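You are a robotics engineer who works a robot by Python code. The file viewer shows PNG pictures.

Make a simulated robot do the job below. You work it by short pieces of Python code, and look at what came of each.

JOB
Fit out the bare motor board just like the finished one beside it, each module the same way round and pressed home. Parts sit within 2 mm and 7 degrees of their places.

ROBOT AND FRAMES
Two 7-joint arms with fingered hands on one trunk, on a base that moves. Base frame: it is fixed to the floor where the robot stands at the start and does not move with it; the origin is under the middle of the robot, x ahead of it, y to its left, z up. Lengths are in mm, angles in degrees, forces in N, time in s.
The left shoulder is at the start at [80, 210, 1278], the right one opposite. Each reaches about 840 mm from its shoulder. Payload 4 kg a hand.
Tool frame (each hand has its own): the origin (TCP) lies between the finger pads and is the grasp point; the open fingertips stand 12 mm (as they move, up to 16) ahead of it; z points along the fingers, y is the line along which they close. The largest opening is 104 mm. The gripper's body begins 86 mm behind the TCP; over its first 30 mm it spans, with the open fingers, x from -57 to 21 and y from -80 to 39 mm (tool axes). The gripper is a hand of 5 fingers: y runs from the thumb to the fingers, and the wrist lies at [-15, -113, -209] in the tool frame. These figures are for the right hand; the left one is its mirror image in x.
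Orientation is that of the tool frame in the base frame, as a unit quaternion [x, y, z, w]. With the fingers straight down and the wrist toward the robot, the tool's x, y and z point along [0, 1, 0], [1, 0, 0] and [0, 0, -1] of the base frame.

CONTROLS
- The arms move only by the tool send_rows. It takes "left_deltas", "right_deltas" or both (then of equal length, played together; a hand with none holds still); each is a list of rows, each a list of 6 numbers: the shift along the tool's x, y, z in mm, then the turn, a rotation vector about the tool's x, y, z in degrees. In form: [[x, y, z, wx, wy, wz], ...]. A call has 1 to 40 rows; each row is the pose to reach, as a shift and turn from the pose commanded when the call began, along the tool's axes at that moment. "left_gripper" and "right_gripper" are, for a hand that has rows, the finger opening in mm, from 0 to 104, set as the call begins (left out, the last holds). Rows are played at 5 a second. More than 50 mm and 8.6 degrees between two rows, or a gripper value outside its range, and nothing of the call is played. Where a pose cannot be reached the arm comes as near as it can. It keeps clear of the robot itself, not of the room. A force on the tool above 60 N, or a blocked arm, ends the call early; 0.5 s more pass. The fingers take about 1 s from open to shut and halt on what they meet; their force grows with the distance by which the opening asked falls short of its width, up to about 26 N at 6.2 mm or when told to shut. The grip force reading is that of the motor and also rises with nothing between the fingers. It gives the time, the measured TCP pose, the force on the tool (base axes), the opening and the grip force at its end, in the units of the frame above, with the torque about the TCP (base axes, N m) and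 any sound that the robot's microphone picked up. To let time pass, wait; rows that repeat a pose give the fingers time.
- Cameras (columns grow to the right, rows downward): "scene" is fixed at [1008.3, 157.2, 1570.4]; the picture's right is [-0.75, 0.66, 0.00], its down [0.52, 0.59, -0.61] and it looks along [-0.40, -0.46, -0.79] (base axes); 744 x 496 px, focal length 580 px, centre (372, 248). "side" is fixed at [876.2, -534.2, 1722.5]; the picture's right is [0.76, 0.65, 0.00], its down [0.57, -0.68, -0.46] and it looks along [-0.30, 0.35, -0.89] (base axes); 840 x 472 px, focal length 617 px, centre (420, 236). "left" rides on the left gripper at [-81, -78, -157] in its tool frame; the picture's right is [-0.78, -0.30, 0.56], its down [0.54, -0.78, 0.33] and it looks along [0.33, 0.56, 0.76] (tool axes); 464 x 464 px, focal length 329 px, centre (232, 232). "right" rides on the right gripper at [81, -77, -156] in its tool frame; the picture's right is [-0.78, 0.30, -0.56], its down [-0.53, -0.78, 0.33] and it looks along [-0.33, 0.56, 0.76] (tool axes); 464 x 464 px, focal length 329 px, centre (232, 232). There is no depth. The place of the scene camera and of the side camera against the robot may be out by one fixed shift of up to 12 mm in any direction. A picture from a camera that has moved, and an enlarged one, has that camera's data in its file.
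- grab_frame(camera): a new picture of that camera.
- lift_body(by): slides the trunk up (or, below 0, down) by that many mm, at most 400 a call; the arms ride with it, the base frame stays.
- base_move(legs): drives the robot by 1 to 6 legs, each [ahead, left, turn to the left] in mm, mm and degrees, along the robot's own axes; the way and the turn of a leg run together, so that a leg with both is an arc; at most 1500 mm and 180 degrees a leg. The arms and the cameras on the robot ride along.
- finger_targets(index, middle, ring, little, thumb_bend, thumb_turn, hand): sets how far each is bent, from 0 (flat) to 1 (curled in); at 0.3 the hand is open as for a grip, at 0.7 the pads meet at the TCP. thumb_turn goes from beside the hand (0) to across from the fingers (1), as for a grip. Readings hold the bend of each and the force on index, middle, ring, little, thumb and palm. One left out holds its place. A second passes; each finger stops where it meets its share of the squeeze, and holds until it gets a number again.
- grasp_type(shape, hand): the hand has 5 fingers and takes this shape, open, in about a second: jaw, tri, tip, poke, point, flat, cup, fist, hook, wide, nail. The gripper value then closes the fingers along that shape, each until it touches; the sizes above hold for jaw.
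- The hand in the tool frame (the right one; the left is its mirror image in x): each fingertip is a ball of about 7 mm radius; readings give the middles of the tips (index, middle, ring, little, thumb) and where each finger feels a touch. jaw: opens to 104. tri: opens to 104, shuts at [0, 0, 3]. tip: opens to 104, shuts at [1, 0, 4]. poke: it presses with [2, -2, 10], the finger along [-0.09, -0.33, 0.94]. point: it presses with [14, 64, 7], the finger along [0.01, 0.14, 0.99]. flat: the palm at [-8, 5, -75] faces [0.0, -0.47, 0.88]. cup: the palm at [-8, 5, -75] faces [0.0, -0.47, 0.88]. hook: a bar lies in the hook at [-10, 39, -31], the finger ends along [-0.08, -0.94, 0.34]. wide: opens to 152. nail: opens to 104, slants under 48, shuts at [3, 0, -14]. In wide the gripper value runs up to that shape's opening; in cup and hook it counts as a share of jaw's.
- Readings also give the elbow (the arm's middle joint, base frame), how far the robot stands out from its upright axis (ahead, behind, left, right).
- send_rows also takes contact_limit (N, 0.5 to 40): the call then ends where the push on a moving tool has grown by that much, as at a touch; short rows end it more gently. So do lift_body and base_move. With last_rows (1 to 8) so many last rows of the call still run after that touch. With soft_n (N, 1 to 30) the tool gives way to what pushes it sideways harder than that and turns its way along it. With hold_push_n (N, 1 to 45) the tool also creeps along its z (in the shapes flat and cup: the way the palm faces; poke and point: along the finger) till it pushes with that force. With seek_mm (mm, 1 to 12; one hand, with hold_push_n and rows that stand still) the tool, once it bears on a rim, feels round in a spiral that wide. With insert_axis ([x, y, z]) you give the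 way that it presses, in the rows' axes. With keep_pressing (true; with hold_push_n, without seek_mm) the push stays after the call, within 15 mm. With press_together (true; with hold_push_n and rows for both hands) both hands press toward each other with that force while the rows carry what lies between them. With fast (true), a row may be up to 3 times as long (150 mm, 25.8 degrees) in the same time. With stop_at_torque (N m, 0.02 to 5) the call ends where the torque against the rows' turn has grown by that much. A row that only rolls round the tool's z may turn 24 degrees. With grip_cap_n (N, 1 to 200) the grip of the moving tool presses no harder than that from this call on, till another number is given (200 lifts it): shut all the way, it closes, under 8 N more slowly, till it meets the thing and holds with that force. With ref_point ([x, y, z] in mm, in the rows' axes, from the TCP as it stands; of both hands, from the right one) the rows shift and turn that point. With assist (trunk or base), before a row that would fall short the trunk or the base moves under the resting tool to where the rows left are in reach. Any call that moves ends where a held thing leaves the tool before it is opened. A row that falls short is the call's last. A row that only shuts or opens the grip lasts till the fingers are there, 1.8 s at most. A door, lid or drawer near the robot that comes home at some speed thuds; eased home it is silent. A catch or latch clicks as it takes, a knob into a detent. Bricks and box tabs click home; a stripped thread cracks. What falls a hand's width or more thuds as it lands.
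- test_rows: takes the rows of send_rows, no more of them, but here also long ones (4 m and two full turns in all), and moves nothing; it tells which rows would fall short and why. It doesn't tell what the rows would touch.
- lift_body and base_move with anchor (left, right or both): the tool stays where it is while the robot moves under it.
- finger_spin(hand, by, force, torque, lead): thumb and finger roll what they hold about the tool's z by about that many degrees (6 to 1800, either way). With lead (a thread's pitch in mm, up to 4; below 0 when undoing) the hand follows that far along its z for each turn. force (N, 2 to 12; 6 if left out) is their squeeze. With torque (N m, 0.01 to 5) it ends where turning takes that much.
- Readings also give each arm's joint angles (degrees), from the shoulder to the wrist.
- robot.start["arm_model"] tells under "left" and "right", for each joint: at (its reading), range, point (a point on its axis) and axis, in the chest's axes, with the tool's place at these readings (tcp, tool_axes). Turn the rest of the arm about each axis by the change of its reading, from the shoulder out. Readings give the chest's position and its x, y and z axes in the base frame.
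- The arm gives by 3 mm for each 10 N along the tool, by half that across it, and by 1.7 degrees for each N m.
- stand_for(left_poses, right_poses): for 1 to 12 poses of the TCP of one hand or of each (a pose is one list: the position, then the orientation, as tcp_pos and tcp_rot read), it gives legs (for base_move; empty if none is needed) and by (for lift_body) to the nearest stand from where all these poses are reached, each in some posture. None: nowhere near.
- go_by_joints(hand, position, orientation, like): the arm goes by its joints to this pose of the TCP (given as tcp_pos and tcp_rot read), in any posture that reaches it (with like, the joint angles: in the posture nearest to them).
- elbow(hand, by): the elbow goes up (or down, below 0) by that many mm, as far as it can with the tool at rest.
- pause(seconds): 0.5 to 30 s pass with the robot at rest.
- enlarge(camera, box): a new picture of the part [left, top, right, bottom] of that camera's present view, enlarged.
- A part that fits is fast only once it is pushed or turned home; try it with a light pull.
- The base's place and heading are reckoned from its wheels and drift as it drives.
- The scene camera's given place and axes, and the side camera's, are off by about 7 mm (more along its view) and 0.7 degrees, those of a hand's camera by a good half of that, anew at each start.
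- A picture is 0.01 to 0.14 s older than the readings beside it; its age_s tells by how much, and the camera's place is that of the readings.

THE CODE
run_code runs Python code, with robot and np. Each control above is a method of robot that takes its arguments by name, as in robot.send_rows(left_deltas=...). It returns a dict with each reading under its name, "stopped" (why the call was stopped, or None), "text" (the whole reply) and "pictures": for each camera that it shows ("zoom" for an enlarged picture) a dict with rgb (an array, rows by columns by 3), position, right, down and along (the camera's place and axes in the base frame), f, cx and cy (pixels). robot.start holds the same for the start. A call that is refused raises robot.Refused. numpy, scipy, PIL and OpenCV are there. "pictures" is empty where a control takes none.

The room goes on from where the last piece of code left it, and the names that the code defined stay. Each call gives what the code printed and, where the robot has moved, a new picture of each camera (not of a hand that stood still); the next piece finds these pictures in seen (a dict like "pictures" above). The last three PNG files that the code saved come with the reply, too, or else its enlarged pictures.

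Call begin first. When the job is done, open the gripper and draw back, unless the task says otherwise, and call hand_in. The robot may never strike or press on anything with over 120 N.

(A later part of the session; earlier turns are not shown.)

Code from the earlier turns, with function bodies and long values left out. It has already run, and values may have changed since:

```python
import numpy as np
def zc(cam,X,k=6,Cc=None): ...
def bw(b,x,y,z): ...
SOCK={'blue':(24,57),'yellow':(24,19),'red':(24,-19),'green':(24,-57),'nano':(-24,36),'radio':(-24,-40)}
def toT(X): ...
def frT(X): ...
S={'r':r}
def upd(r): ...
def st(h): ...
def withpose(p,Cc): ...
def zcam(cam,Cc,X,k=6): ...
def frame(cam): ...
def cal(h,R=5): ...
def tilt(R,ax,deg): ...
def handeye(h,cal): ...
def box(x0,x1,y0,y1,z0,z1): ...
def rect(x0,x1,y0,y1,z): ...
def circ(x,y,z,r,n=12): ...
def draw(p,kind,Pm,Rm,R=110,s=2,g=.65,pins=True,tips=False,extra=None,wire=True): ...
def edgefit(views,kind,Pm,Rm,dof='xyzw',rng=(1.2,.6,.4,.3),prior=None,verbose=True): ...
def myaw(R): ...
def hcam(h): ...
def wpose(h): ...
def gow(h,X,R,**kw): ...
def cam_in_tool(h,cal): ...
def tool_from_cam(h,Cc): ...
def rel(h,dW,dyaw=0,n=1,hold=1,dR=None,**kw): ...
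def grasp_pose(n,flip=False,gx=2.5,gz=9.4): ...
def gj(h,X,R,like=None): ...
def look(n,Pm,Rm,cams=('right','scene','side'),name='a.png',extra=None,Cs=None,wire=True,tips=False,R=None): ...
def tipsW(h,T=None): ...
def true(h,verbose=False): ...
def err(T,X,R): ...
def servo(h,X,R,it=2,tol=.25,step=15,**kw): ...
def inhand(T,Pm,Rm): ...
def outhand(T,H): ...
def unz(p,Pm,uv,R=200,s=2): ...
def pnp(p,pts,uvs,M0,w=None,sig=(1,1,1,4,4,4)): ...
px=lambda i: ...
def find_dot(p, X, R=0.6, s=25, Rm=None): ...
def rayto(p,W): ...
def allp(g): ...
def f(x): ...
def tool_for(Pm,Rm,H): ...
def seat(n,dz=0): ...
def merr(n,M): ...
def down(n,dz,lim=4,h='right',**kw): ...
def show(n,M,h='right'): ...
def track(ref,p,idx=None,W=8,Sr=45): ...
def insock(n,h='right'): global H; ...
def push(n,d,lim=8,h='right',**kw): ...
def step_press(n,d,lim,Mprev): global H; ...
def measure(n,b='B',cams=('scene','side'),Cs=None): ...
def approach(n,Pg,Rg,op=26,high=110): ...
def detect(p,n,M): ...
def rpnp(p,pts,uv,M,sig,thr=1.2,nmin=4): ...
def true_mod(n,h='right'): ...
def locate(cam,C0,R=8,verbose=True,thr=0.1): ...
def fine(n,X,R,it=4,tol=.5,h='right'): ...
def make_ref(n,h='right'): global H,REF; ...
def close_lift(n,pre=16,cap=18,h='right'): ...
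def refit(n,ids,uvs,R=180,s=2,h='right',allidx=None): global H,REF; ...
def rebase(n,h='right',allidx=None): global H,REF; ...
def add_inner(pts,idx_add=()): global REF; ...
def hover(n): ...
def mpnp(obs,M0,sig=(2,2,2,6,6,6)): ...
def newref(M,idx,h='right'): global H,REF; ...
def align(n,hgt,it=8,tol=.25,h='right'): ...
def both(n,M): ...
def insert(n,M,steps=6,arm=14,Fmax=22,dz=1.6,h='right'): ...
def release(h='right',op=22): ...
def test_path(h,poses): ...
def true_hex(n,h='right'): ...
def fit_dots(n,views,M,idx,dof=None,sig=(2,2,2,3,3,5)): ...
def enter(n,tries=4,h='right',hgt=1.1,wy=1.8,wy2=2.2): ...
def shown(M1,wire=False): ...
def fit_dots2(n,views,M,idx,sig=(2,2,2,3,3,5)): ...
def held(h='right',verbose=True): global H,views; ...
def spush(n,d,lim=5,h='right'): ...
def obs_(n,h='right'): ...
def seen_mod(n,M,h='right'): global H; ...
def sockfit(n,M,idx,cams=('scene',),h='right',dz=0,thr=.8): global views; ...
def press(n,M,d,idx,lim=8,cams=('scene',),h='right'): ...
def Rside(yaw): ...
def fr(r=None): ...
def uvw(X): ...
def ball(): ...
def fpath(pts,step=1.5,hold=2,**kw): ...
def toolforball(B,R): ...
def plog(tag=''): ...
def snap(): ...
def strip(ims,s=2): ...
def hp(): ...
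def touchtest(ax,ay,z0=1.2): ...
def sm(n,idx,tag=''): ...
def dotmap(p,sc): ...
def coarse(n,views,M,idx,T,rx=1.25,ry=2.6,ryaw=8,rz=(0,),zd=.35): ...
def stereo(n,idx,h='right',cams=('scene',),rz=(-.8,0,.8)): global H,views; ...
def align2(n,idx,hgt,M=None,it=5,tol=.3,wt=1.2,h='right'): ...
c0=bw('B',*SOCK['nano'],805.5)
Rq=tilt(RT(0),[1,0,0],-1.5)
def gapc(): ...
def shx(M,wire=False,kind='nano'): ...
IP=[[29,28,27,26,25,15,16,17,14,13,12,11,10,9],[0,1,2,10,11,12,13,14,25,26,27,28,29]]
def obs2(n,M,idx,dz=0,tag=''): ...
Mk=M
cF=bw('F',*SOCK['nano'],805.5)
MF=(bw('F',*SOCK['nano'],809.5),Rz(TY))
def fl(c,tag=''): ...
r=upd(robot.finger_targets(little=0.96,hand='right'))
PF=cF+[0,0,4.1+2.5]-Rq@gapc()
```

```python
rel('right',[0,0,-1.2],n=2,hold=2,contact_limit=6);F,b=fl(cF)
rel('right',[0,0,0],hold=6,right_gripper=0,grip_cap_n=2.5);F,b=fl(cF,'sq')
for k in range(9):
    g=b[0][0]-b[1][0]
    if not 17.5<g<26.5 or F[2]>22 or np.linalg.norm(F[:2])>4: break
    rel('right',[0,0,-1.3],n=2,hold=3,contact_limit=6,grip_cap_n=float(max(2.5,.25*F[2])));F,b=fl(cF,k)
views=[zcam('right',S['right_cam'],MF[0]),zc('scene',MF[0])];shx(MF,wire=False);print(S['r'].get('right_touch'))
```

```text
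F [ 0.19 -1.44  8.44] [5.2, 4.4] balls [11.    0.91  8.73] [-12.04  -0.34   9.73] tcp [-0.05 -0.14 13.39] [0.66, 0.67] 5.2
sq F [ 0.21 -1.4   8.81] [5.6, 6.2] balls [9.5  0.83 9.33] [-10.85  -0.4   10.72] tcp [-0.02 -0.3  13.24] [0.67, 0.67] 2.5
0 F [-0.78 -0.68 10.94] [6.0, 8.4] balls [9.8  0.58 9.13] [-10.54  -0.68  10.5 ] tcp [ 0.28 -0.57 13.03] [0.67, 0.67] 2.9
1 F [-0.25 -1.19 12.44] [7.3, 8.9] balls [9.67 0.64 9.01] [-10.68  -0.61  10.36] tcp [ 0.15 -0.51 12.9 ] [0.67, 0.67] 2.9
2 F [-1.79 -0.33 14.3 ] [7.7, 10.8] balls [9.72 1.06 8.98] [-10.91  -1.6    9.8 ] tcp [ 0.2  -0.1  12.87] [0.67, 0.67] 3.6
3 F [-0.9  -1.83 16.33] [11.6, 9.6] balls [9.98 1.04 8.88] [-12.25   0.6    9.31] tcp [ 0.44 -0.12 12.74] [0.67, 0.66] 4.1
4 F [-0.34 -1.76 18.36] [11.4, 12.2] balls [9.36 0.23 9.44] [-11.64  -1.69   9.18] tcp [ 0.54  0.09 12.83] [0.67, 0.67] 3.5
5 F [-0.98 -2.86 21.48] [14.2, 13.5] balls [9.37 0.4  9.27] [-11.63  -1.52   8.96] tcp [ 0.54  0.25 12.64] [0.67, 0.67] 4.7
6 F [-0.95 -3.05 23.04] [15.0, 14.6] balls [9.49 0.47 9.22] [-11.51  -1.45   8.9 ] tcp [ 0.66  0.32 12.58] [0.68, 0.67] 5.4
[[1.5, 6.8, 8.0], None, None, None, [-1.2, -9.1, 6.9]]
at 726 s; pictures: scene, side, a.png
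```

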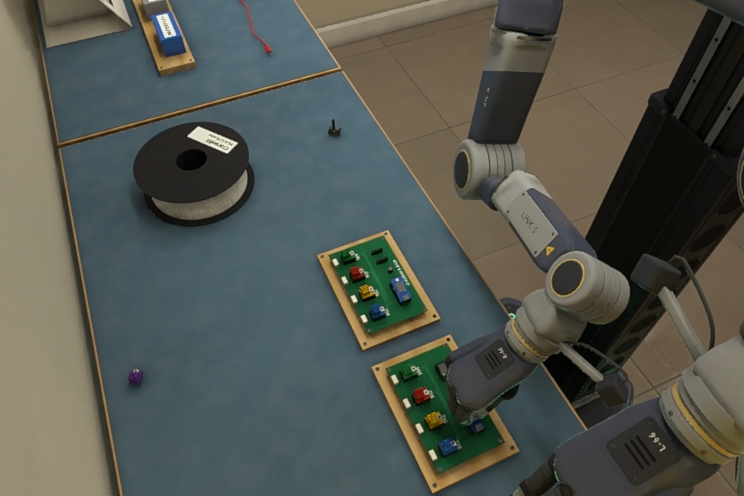

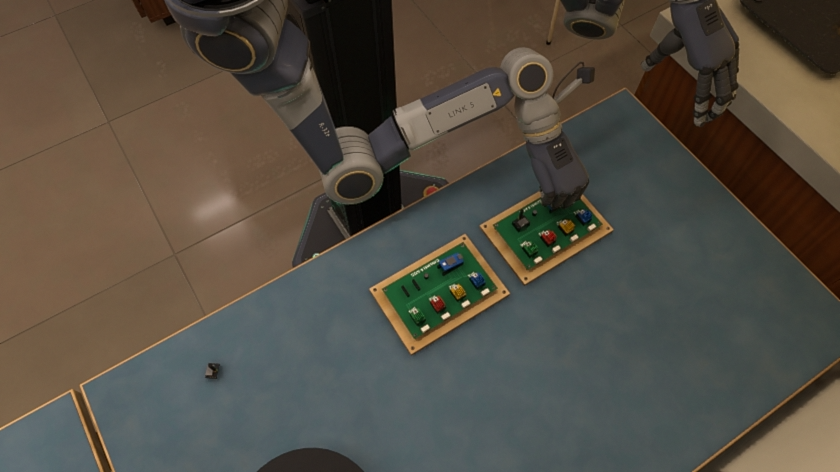

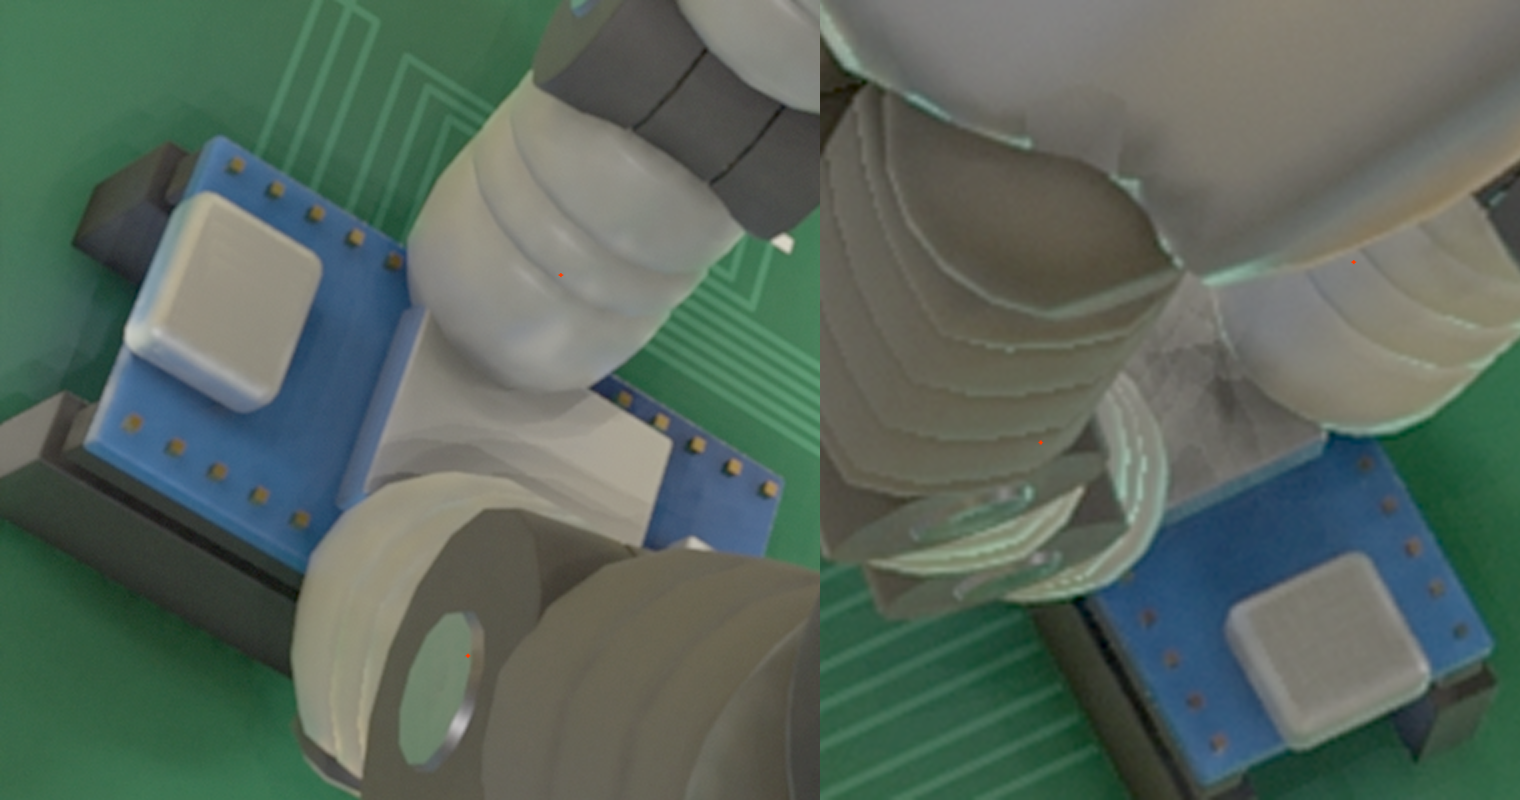

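```python
def unload(c):
    F=toT(S['r'].get('right_mean force',S['r']['right_force']))
    for k in range(8):
        if F[2]<11: break
        dz=min(3,(F[2]-8)*.55)
        rel('right',[0,0,dz],n=3,hold=2,grip_cap_n=float(max(2.,.22*(F[2]-dz*1.7))));F,b=fl(c,'up')
    upd(robot.finger_targets(little=0.96,hand='right'));F,b=fl(c,'frozen')
    for k in range(6):
        rel('right',[0,0,3],n=3,hold=1);F,b=fl(c,'up')
        if F[2]<.8 and max(S['r']['right_finger forces'])<.3: break
unload(cF)
rel('right',[0,0,20],n=3,hold=0);fr()
rel('right',[0,0,45],n=2,hold=0)
r=rel('right',[0,0,0],hold=5,right_gripper=14,grip_cap_n=2)
r=rel('right',[0,0,0],hold=9,right_gripper=6.0);fr();print(r['right_width'])
r=upd(robot.finger_targets(little=0.96,hand='right'));fr();print(r['right_width'],gapc())
Pq=c0+[0,0,10.35+2.5]-Rq@gapc()
gow('right',Pq+[0,0,60],Rq);gow('right',Pq+[0,0,14],Rq,contact_limit=3);st('right')
T=servo('right',Pq+[0,0,3]+frT([0,-1.5,0]),Rq,it=2,tol=.4,contact_limit=3)
M=obs2('nano',Mk,IP);shx(M,wire=True)
```

```text
up F [-0.44 -2.09 17.93] [10.5, 12.6] balls [9.58 0.38 9.3 ] [-11.42  -1.54   9.04] tcp [ 0.76  0.23 12.69] [0.68, 0.67] 3.8
up F [-0.96 -2.51 14.7 ] [9.7, 9.2] balls [9.63 0.26 9.65] [-11.37  -1.65   9.45] tcp [ 0.82  0.12 13.07] [0.67, 0.67] 2.1
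up F [-0.28 -0.44  9.06] [6.5, 5.5] balls [9.39 0.28 9.87] [-11.61  -1.66   9.72] tcp [ 0.58  0.14 13.3 ] [0.67, 0.67] 2.0
frozen F [-0.04 -0.3   9.6 ] [6.8, 5.4] balls [10.3   1.73  9.45] [-11.62  -1.52  10.06] tcp [ 0.57  0.28 13.64] [0.66, 0.67] 5.9
up F [-1.32  0.53  3.2 ] [3.0, 2.5] balls [10.27  1.32  9.56] [-11.77  -1.96  10.83] tcp [ 0.43 -0.14 14.38] [0.66, 0.68] 2.9
up F [-0.75  0.39  1.7 ] [1.0, 1.1] balls [10.22  0.86 11.38] [-11.88  -2.11  11.5 ] tcp [ 0.32 -0.28 15.02] [0.66, 0.68] 0.7
STOPPED: stopped in row 4 (right hand): the held thing left the tool; the commanded pose is now the measured one
up F [-0.48 -0.15  0.4 ] [0.2, 0.2] balls [10.   -0.05 12.32] [-11.54  -3.22  13.64] tcp [ 0.67 -1.39 17.17] [0.67, 0.68] 0.1
[0.67, 0.96, 0.98, 0.99, 0.68, 1.0] [0.0, 0.0, 0.0, 0.0, 0.0, 0.1] [[1.3, 9.2, 5.1], [-1.0, -10.7, 2.7]] [0.0, 0.0, 0.5] None []
[0.68, 0.93, 0.95, 0.96, 0.67, 1.0] [0.0, 0.0, 0.0, 0.0, 0.0, 0.1] [[0.7, 9.8, 4.0], [0.2, -11.6, 2.7]] [-0.12, -0.13, 0.03] None []
8.5
[0.68, 0.93, 0.95, 0.96, 0.67, 1.0] [0.0, 0.0, 0.1, 0.0, 0.1, 0.0] [[0.7, 9.8, 4.0], [0.2, -11.6, 2.7]] [0.11, 0.19, 0.01] None []
5.6 [ 0.45 -0.1  11.15]
right T [674.25   8.73 845.3 ] yaw 0.1 z [  2.68   0.27 -99.96] F [0.4, -0.6, 0.1] w 5.6 0.1 q [-31.1, -12.6, -12.7, 124.5, -28.0, -82.3, 39.3] elb [ 351.35 -189.32  919.6 ] chest z 1208.2
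  err T [ -0.73  -0.91 -10.86] [-0.14  0.01 -0.2 ] screws 10
  err T [ 0.44  0.32 -0.29] [ 0.37 -0.25  0.35] screws 10
  err T [ 0.08  0.   -0.47] [-0.09 -0.1  -0.16] screws 10
 tips [-0.   -0.19 -0.76] rot [-12.44   0.31  -0.78] q 0.94 F [ 0.02 -0.47 -0.22] [0.0, 0.1] balls [ 9.62 -1.22 23.71] [-11.81  -1.78  24.48] tcp [-0.28 -1.95 27.47] []
at 746 s; pictures: scene, right, side, a.png
```

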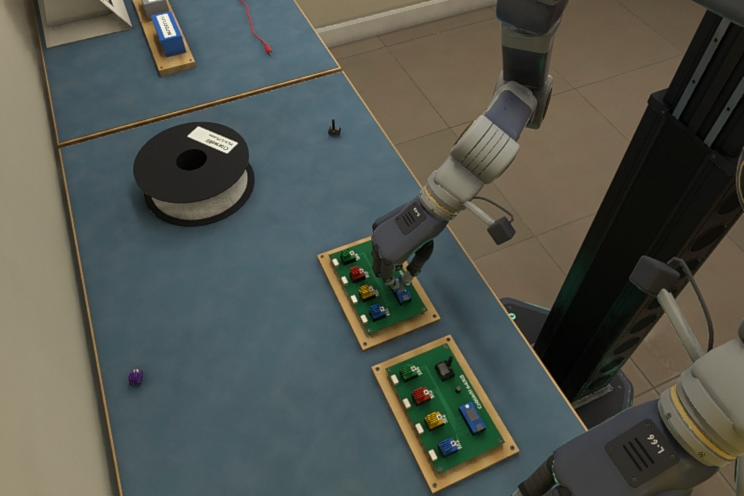

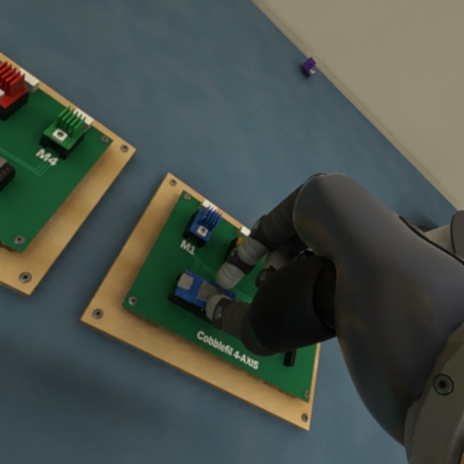

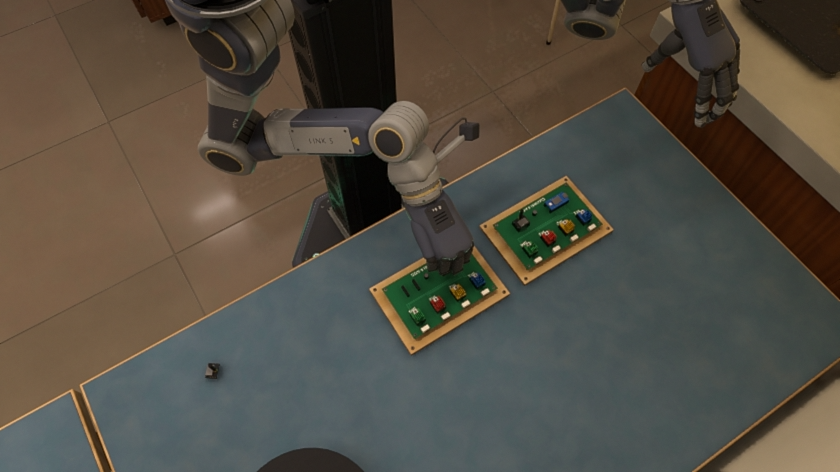

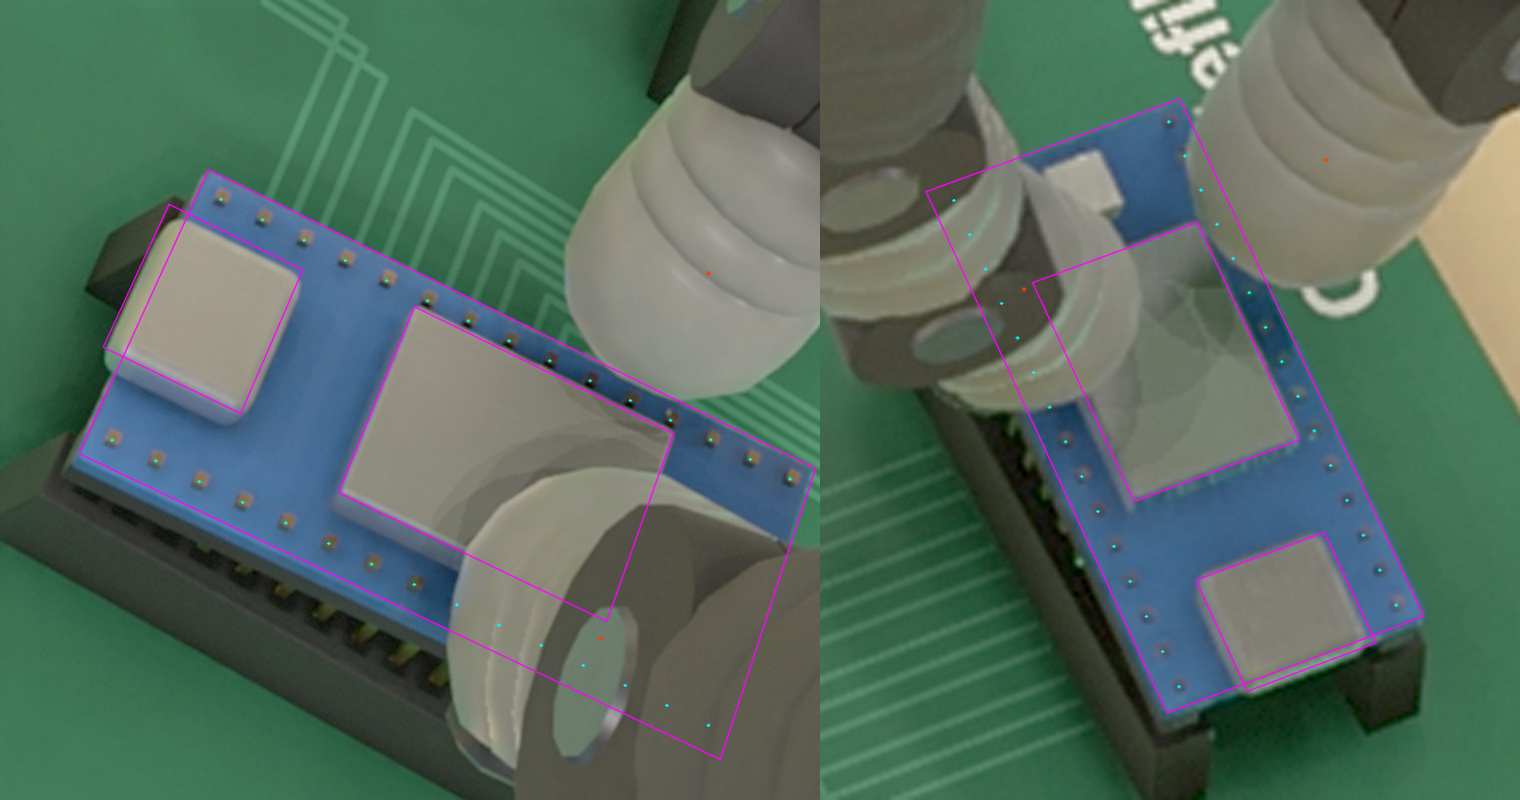

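```python
rel('right',frT([0,-.3,-4.0]),n=4,hold=3,contact_limit=3);M=obs2('nano',M,IP)
for k in range(3):
    rel('right',frT([0,0,-.9]),n=2,hold=3,contact_limit=4);M=obs2('nano',M,IP,dz=-.2)
    d,w=merr('nano',M)
    if abs(w[1])>5 or np.linalg.norm(d[:2])>.6 or S['q']<.6 or w[0]>-2 or S['r']['right_mean force'][2]>2.5: break
shx(M)
```

```text
tips [-0.02 -0.18 -0.75] rot [-12.43   0.3   -0.78] q 0.93 F [0.04 0.18 0.13] [0.0, 0.0] balls [ 9.29 -1.34 20.  ] [-12.13  -1.9   20.78] tcp [-0.6  -2.07 23.76] []
 tips [-0.03 -0.23 -0.72] rot [-12.41   0.34  -0.81] q 0.96 F [-0.28  0.38  0.04] [0.1, 0.0] balls [ 8.69 -1.2  19.18] [-12.74  -1.76  19.96] tcp [-1.21 -1.93 22.94] []
 tips [-0.02 -0.22 -0.7 ] rot [-12.31   0.31  -0.79] q 0.96 F [ 0.67 -0.13  0.39] [0.2, 0.1] balls [ 8.71 -1.19 18.67] [-12.71  -1.75  19.45] tcp [-1.18 -1.92 22.43] []
 tips [-0.03 -0.23 -0.68] rot [-11.74   0.31  -0.81] q 0.96 F [0.39 0.13 1.88] [1.5, 0.1] balls [ 8.48 -1.14 17.71] [-12.95  -1.7   18.47] tcp [-1.42 -1.87 21.46] []
at 752 s; pictures: scene, right, side, a.png
```

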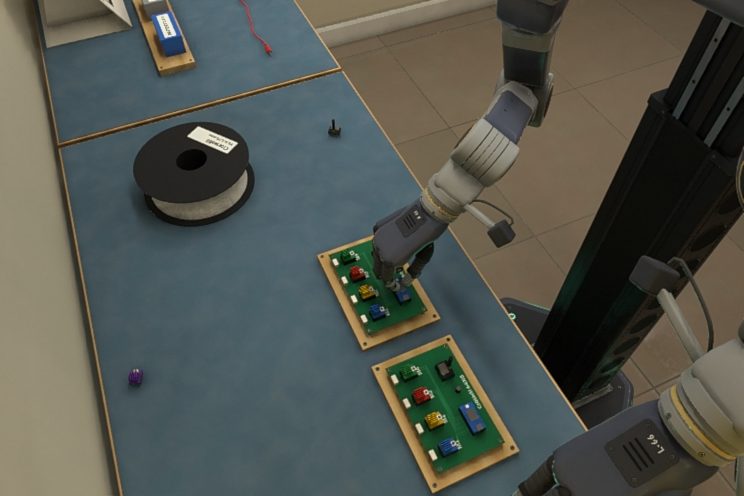

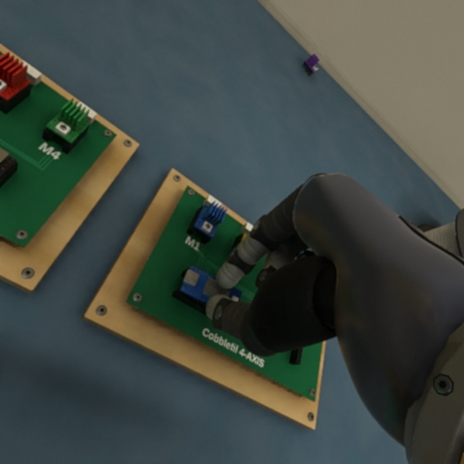

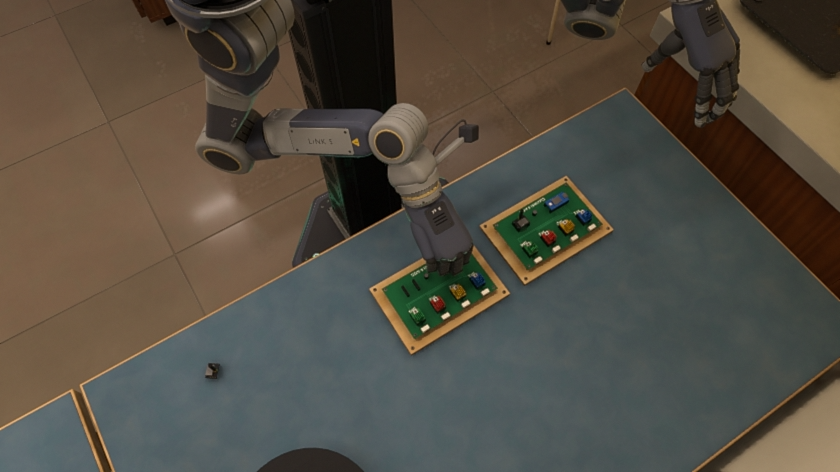

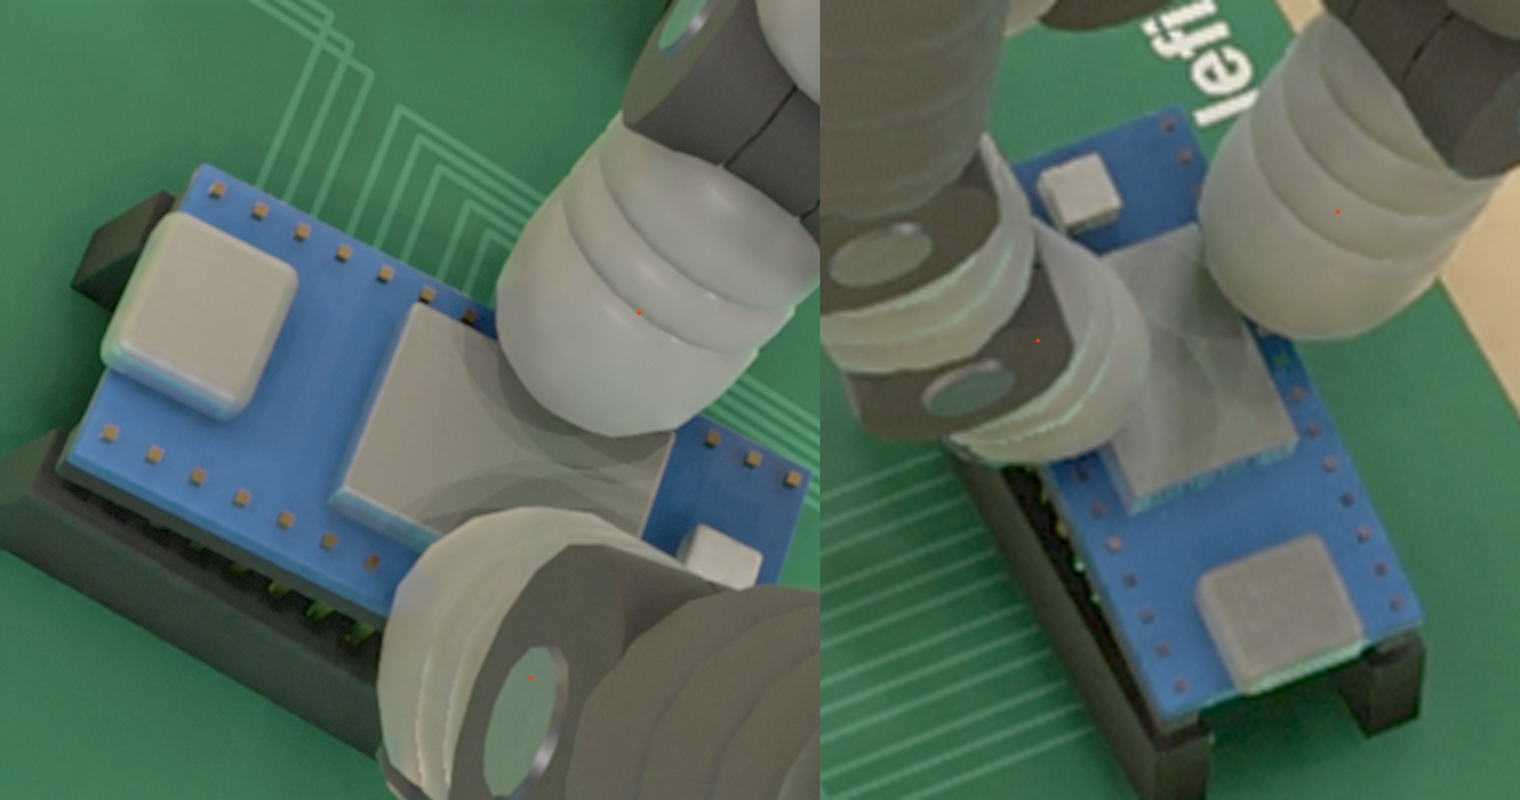

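```python
def vstep(n,M,idx,dz,yoff=0,xoff=-.6,cap=None,tag='',g=.7):
    c=bw('B',*SOCK[n],805.5);b=[toT(e-c) for e in tipsW('right',S['right_true'])];m=(b[0]+b[1])/2
    e=np.array([xoff-m[0],yoff-m[1]]);lat=np.clip(e*g,-.8,.8)*(abs(e)>.25)
    kw={} if cap is None else dict(grip_cap_n=float(cap))
    rel('right',frT([lat[0],lat[1],-dz]),n=2,hold=3,contact_limit=6,**kw)
    return obs2(n,M,idx,dz=-.3,tag=tag)
for k in range(4):
    M=vstep('nano',M,IP,.7,yoff=-1.8)
    d,w=merr('nano',M)
    if abs(w[1])>5 or np.linalg.norm(d[:2])>.6 or S['q']<.6 or w[0]>-4 or S['r']['right_mean force'][2]>5: break
shx(M)
```

```text
tips [-0.03 -0.2  -0.71] rot [-10.27   0.24  -0.83] q 0.96 F [-0.05 -0.26  1.01] [1.1, 0.1] balls [ 9.   -1.46 17.66] [-12.43  -2.02  18.43] tcp [-0.9  -2.19 21.42] []
 tips [-0.07 -0.19 -0.7 ] rot [-8.78  0.5  -0.8 ] q 0.80 F [-0.28 -0.12  1.54] [0.5, 1.1] balls [10.28 -1.36 17.02] [-11.65  -1.93  17.79] tcp [ 0.38 -2.1  20.78] []
 tips [-0.04 -0.19 -0.71] rot [-6.96  0.62 -0.78] q 0.96 F [-1.15 -0.52  2.87] [0.9, 2.3] balls [10.52 -1.17 16.08] [-11.97  -3.13  15.72] tcp [ 0.63 -1.9  19.84] []
 tips [-0.05 -0.2  -0.77] rot [-6.03  0.82 -0.76] q 0.94 F [-0.72 -0.25  2.6 ] [1.1, 1.9] balls [10.28 -1.32 15.93] [-12.21  -3.28  15.55] tcp [ 0.38 -2.05 19.67] []
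at 757 s; pictures: scene, side, a.png
```

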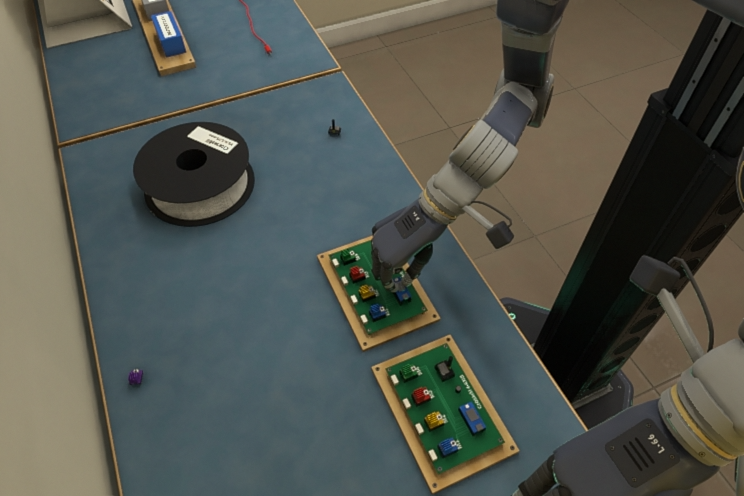

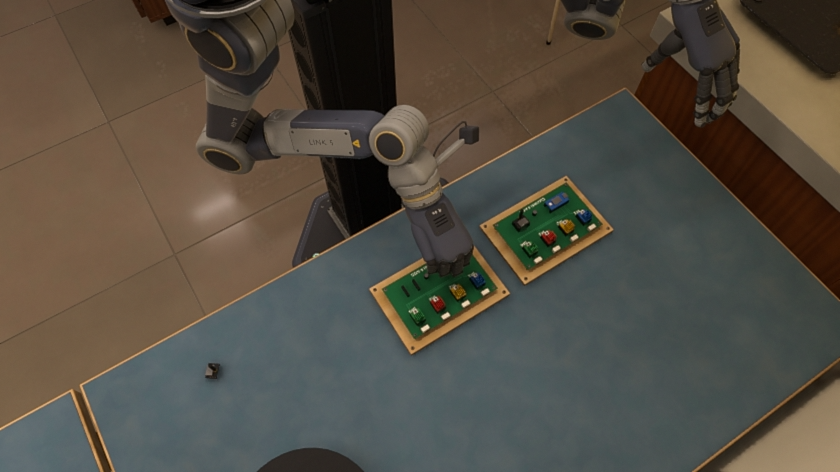

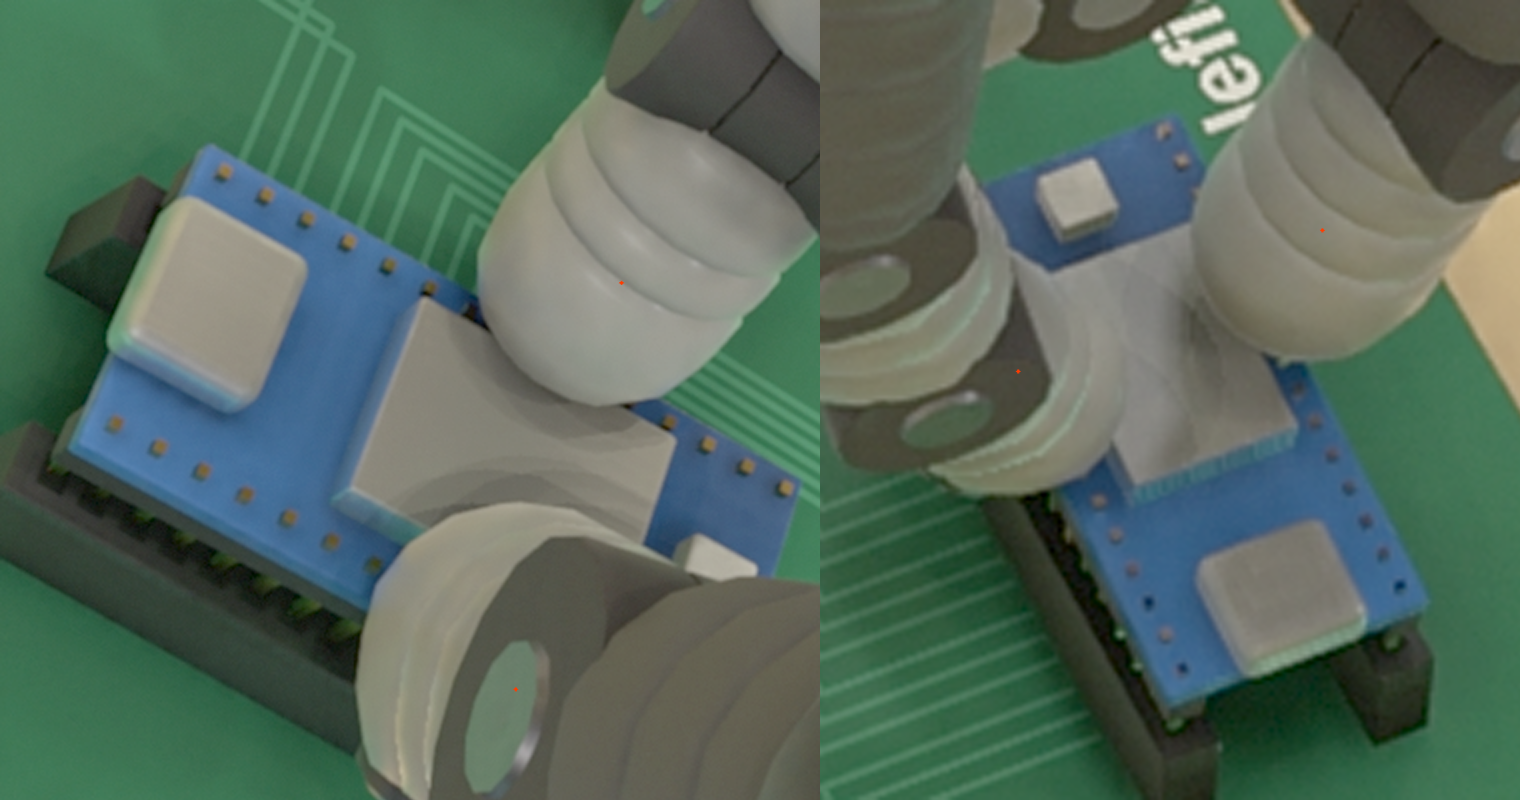

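```python
for k in range(6):
    d,w=merr('nano',M)
    M=vstep('nano',M,IP,.9,yoff=float(np.clip(-.3+.25*w[0],-1.8,1.0)),xoff=float(-.8-np.clip(.15*w[1],-.5,.5)))
    d,w=merr('nano',M)
    if abs(w[1])>5 or np.linalg.norm(d[:2])>.6 or S['q']<.6 or w[0]>3 or S['r']['right_mean force'][2]>7.5: break
shx(M)
```

```text
tips [-0.06 -0.19 -0.88] rot [-3.86  0.31 -0.82] q 0.87 F [-0.41 -0.64  3.93] [1.9, 2.6] balls [10.08 -1.62 15.33] [-12.42  -3.57  14.94] tcp [ 0.17 -2.35 19.07] []
 tips [-0.04 -0.14 -1.09] rot [-7.97  0.42 -0.58] q 0.89 F [-0.34 -0.93  5.01] [2.0, 3.7] balls [10.25 -0.5  15.01] [-12.24  -2.45  14.61] tcp [ 0.35 -1.22 18.75] []
 tips [-0.06 -0.13 -1.35] rot [-3.97  0.85 -0.3 ] q 0.78 F [-1.03 -1.18  6.05] [2.1, 4.6] balls [10.58 -1.2  14.41] [-11.91  -3.15  14.02] tcp [ 0.68 -1.93 18.15] []
 tips [-0.05 -0.12 -1.5 ] rot [-7.39  0.39 -0.26] q 0.94 F [-1.59 -1.07  7.11] [2.5, 5.0] balls [10.49 -0.3  14.24] [-12.    -2.24  13.83] tcp [ 0.59 -1.02 17.97] []
 tips [-0.06  0.03 -2.31] rot [-1.75  0.41  0.34] q 0.91 F [-1.56 -1.41  8.04] [2.9, 5.8] balls [10.63 -1.17 12.99] [-11.86  -3.11  12.57] tcp [ 0.73 -1.89 16.72] []
at 763 s; pictures: scene, side, a.png
```

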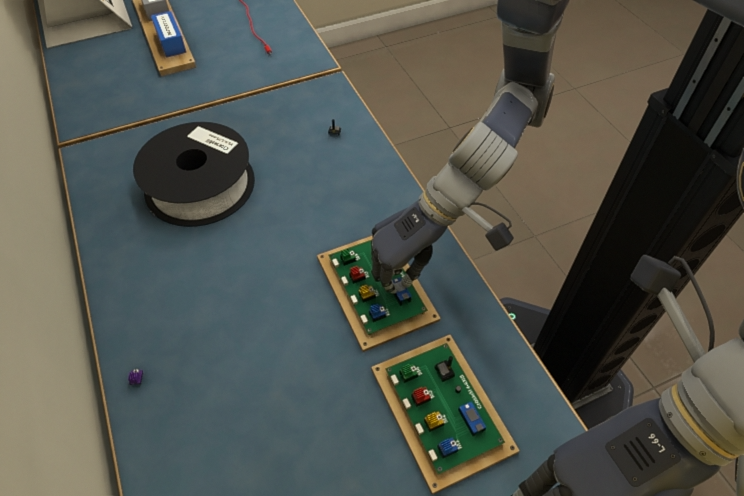

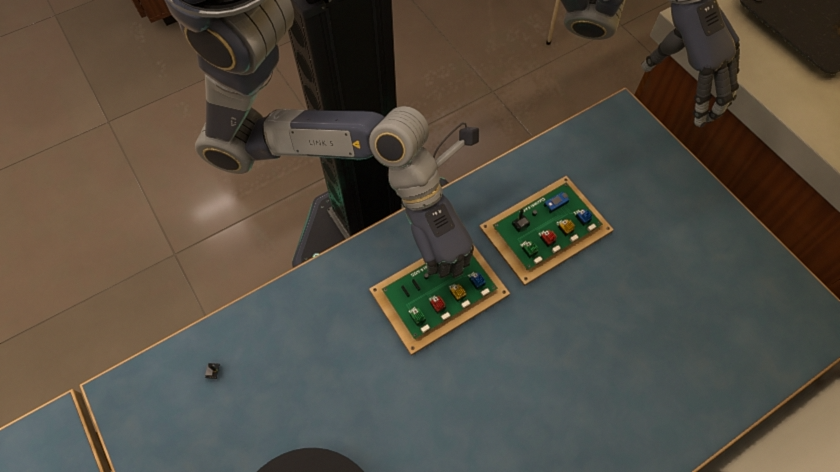

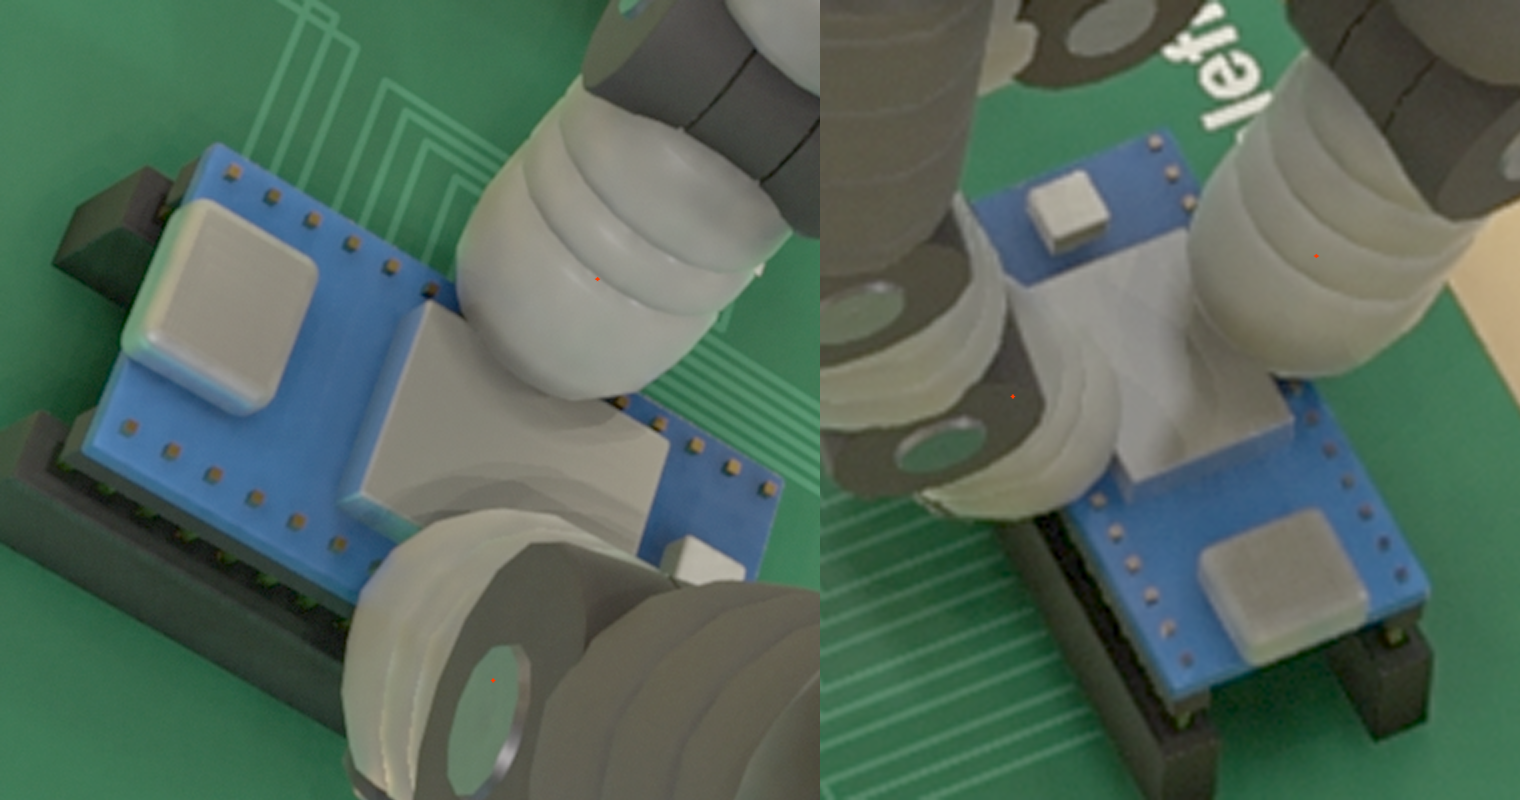

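```python
for k in range(6):
    d,w=merr('nano',M)
    M=vstep('nano',M,IP,1.0,yoff=float(np.clip(-2.1+.12*w[0],-3,0)),xoff=-1.1,g=.5)
    d,w=merr('nano',M);b=[toT(e-c0) for e in tipsW('right',S['right_true'])]
    if abs(w).max()>6.5 or np.linalg.norm(d[:2])>.6 or S['q']<.6 or S['r']['right_mean force'][2]>12.5 or b[0][0]>12 or d[2]<-5.8: break
shx(M)
```

```text
tips [-0.04  0.   -2.37] rot [-1.62  0.48  0.41] q 0.89 F [-1.34 -1.56  8.57] [2.9, 5.9] balls [10.65 -1.19 12.96] [-11.84  -3.14  12.54] tcp [ 0.75 -1.91 16.69] []
 tips [-0.05  0.07 -2.8 ] rot [-0.69  0.04  0.7 ] q 0.89 F [-1.34 -1.63  9.27] [3.6, 6.4] balls [10.55 -1.05 12.31] [-11.07  -3.97  12.52] tcp [ 0.63 -1.77 16.  ] []
 tips [-0.06  0.1  -2.83] rot [-1.99 -0.3   0.72] q 0.91 F [-0.78 -1.95  9.27] [4.3, 5.7] balls [10.18 -0.59 12.25] [-11.43  -3.5   12.44] tcp [ 0.26 -1.3  15.93] []
 tips [-0.07  0.11 -3.16] rot [-0.56 -0.5   0.73] q 0.93 F [-0.14 -1.75 10.9 ] [5.7, 5.6] balls [11.22 -0.7  11.78] [-11.79  -3.81  11.87] tcp [-0.11 -1.61 15.39] []
 tips [-0.03  0.28 -5.04] rot [ 2.3  -0.19  0.68] q 0.93 F [-0.27 -1.36  9.68] [5.1, 5.4] balls [11.35 -1.16  9.85] [-11.67  -4.27   9.98] tcp [ 0.02 -2.07 13.47] []
 tips [-0.05  0.2  -5.92] rot [-0.21 -0.07  0.65] q 0.89 F [ 0.47 -1.39 11.04] [6.3, 5.6] balls [10.92 -0.67  8.94] [-12.1   -3.77   9.03] tcp [-0.41 -1.58 12.55] []
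at 770 s; pictures: scene, right, side, a.png
```

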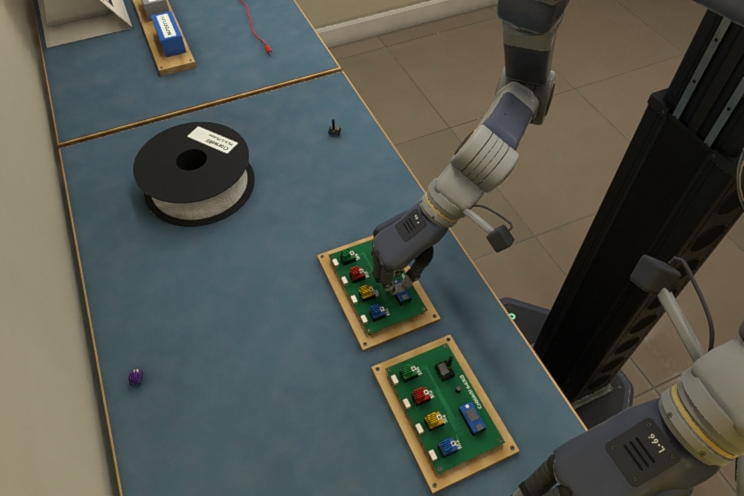

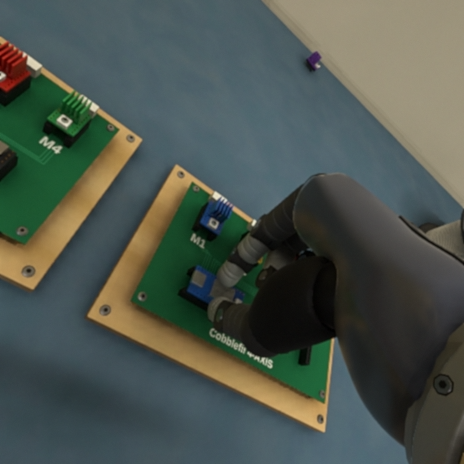

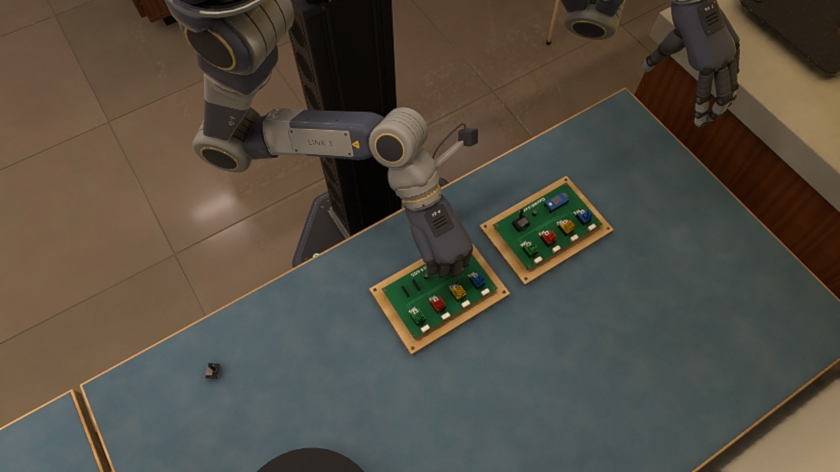

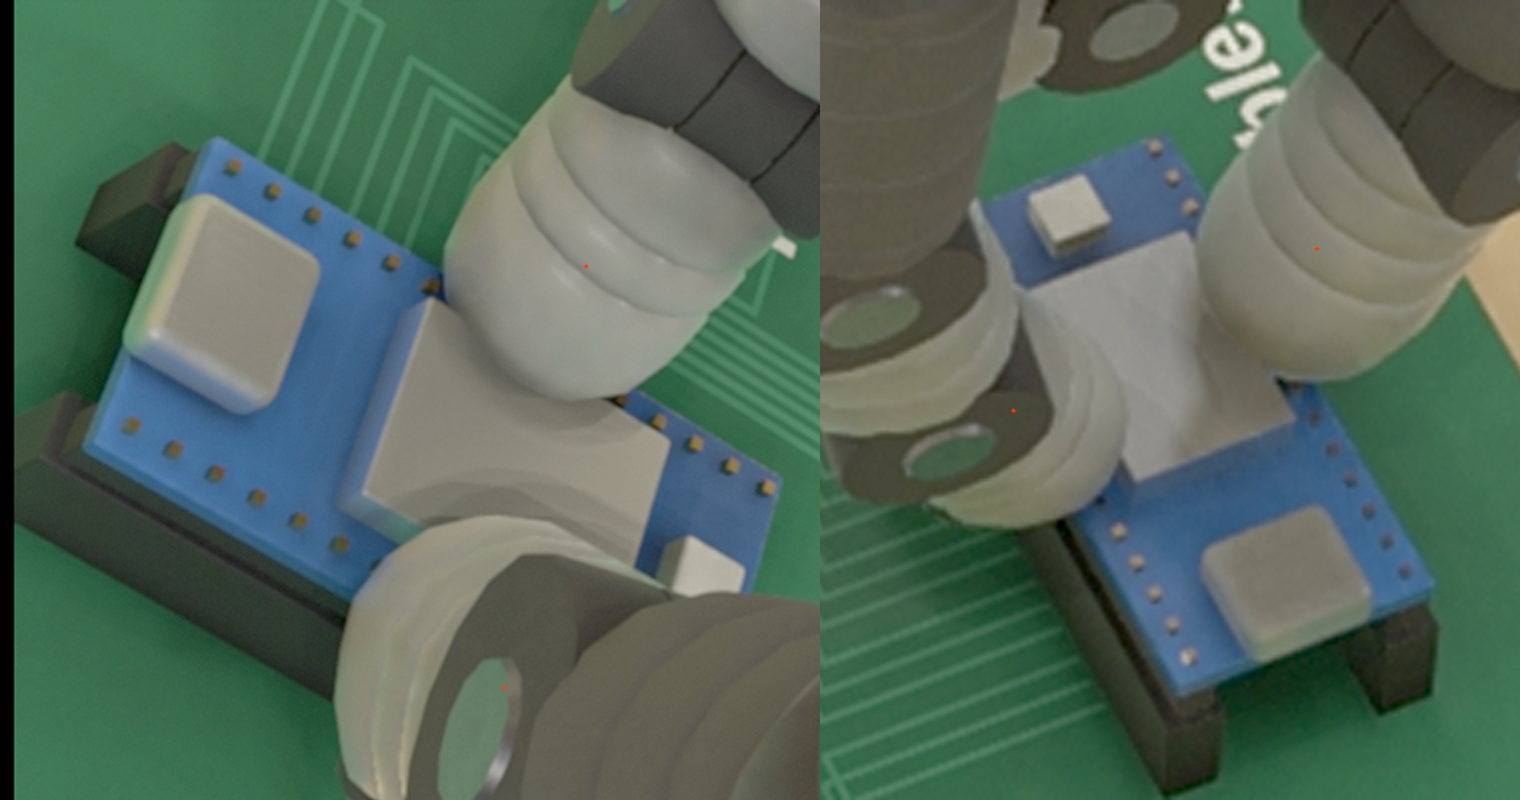

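```python
rel('right',[0,0,0],hold=5,right_gripper=0,grip_cap_n=2.7);F,b=fl(c0,'sq')
for k in range(6):
    g=b[0][0]-b[1][0]
    if not 17.5<g<26.5 or F[2]>17.5 or np.linalg.norm(F[:2])>4: break
    rel('right',[0,0,-1.2],n=2,hold=3,contact_limit=6,grip_cap_n=float(max(2.5,.25*F[2])));F,b=fl(c0,k)
M=obs2('nano',M,IP)
unload(c0)
rel('right',[0,0,12],n=3,hold=2);fr()
M=obs2('nano',M,IP);shx(M)
```

```text
sq F [ 0.74 -1.35 10.7 ] [7.5, 5.6] balls [10.91 -0.59  8.73] [-11.25  -3.51  10.04] tcp [-0.42 -1.51 12.33] [0.67, 0.66] 2.4
0 F [ 0.6  -1.62 12.89] [8.5, 7.1] balls [10.92 -0.89  9.28] [-11.11  -3.4    9.77] tcp [-0.29 -1.4  12.07] [0.67, 0.66] 3.6
1 F [ 0.41 -1.96 12.84] [8.8, 6.8] balls [10.84 -0.94  9.08] [-11.2   -3.45   9.57] tcp [-0.37 -1.45 11.87] [0.67, 0.66] 3.2
2 F [-0.48 -1.39 15.03] [8.7, 8.4] balls [ 9.92 -0.56  8.95] [-11.4   -3.57   9.26] tcp [ 0.02 -1.68 11.48] [0.68, 0.65] 3.0
3 F [-0.11 -1.93 17.24] [9.5, 11.3] balls [ 9.57 -0.11  9.37] [-11.93  -3.8    9.03] tcp [-0.33 -1.22 11.88] [0.67, 0.67] 4.2
4 F [-0.71 -2.52 18.87] [13.6, 10.3] balls [10.37 -0.88  7.95] [-11.21  -3.29   9.56] tcp [ 0.4  -1.4  11.94] [0.68, 0.66] 4.1
 tips [-0.03  0.31 -6.33] rot [0.37 0.08 0.2 ] q 0.83 F [-0.71 -2.52 18.87] [13.6, 10.3] balls [10.37 -0.88  7.95] [-11.21  -3.29   9.55] tcp [ 0.4  -1.4  11.94] []
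up F [-0.26 -1.68 15.59] [11.1, 8.3] balls [ 9.87 -0.8   8.24] [-10.47  -3.7    9.04] tcp [-0.09 -1.31 12.26] [0.67, 0.67] 3.2
up F [-1.08 -1.54  9.61] [6.4, 6.4] balls [ 9.78 -0.85  8.27] [-10.94  -1.86   8.69] tcp [-0.16 -1.36 12.34] [0.67, 0.67] 2.2
frozen F [-0.82 -1.46  9.8 ] [6.6, 5.6] balls [ 9.99 -0.69  8.64] [-11.86  -3.3    9.7 ] tcp [ 0.05 -1.2  12.71] [0.66, 0.67] 6.7
up F [-0.67 -0.21  6.9 ] [4.5, 3.5] balls [ 9.5  -0.7   8.45] [-10.95  -3.23   9.81] tcp [-0.26 -1.32 13.35] [0.66, 0.68] 4.1
up F [ 1.25 -0.97  1.8 ] [1.5, 0.9] balls [10.04  0.43  9.84] [-12.    -1.38  10.94] tcp [-0.9  -0.48 14.54] [0.65, 0.68] 1.5
STOPPED: stopped in row 4 (right hand): the held thing left the tool; the commanded pose is now the measured one
up F [ 0.72 -0.61 -0.2 ] [0.3, 0.0] balls [ 9.72  0.6  12.49] [-11.12  -1.45  13.82] tcp [-1.22 -0.33 17.19] [0.65, 0.69] 0.4
up F [ 0.44 -0.39  0.  ] [0.0, 0.0] balls [ 8.27  0.92 16.43] [-11.96  -1.23  17.47] tcp [-2.05 -0.11 20.85] [0.65, 0.69] 0.1
[0.65, 0.96, 0.98, 0.99, 0.69, 1.0] [0.1, 0.0, 0.0, 0.0, 0.1, 0.0] [[1.0, 10.2, 4.7], [-1.1, -10.0, 3.1]] [0.25, -0.34, -0.17] None []
 tips [-0.    0.23 -6.21] rot [-0.12 -0.07  0.05] q 0.89 F [ 0.34 -0.25 -0.17] [0.1, 0.1] balls [ 8.48  0.28 27.78] [-11.76  -1.86  28.83] tcp [-1.85 -0.74 32.2 ] []
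at 786 s; pictures: scene, right, side, a.png
```

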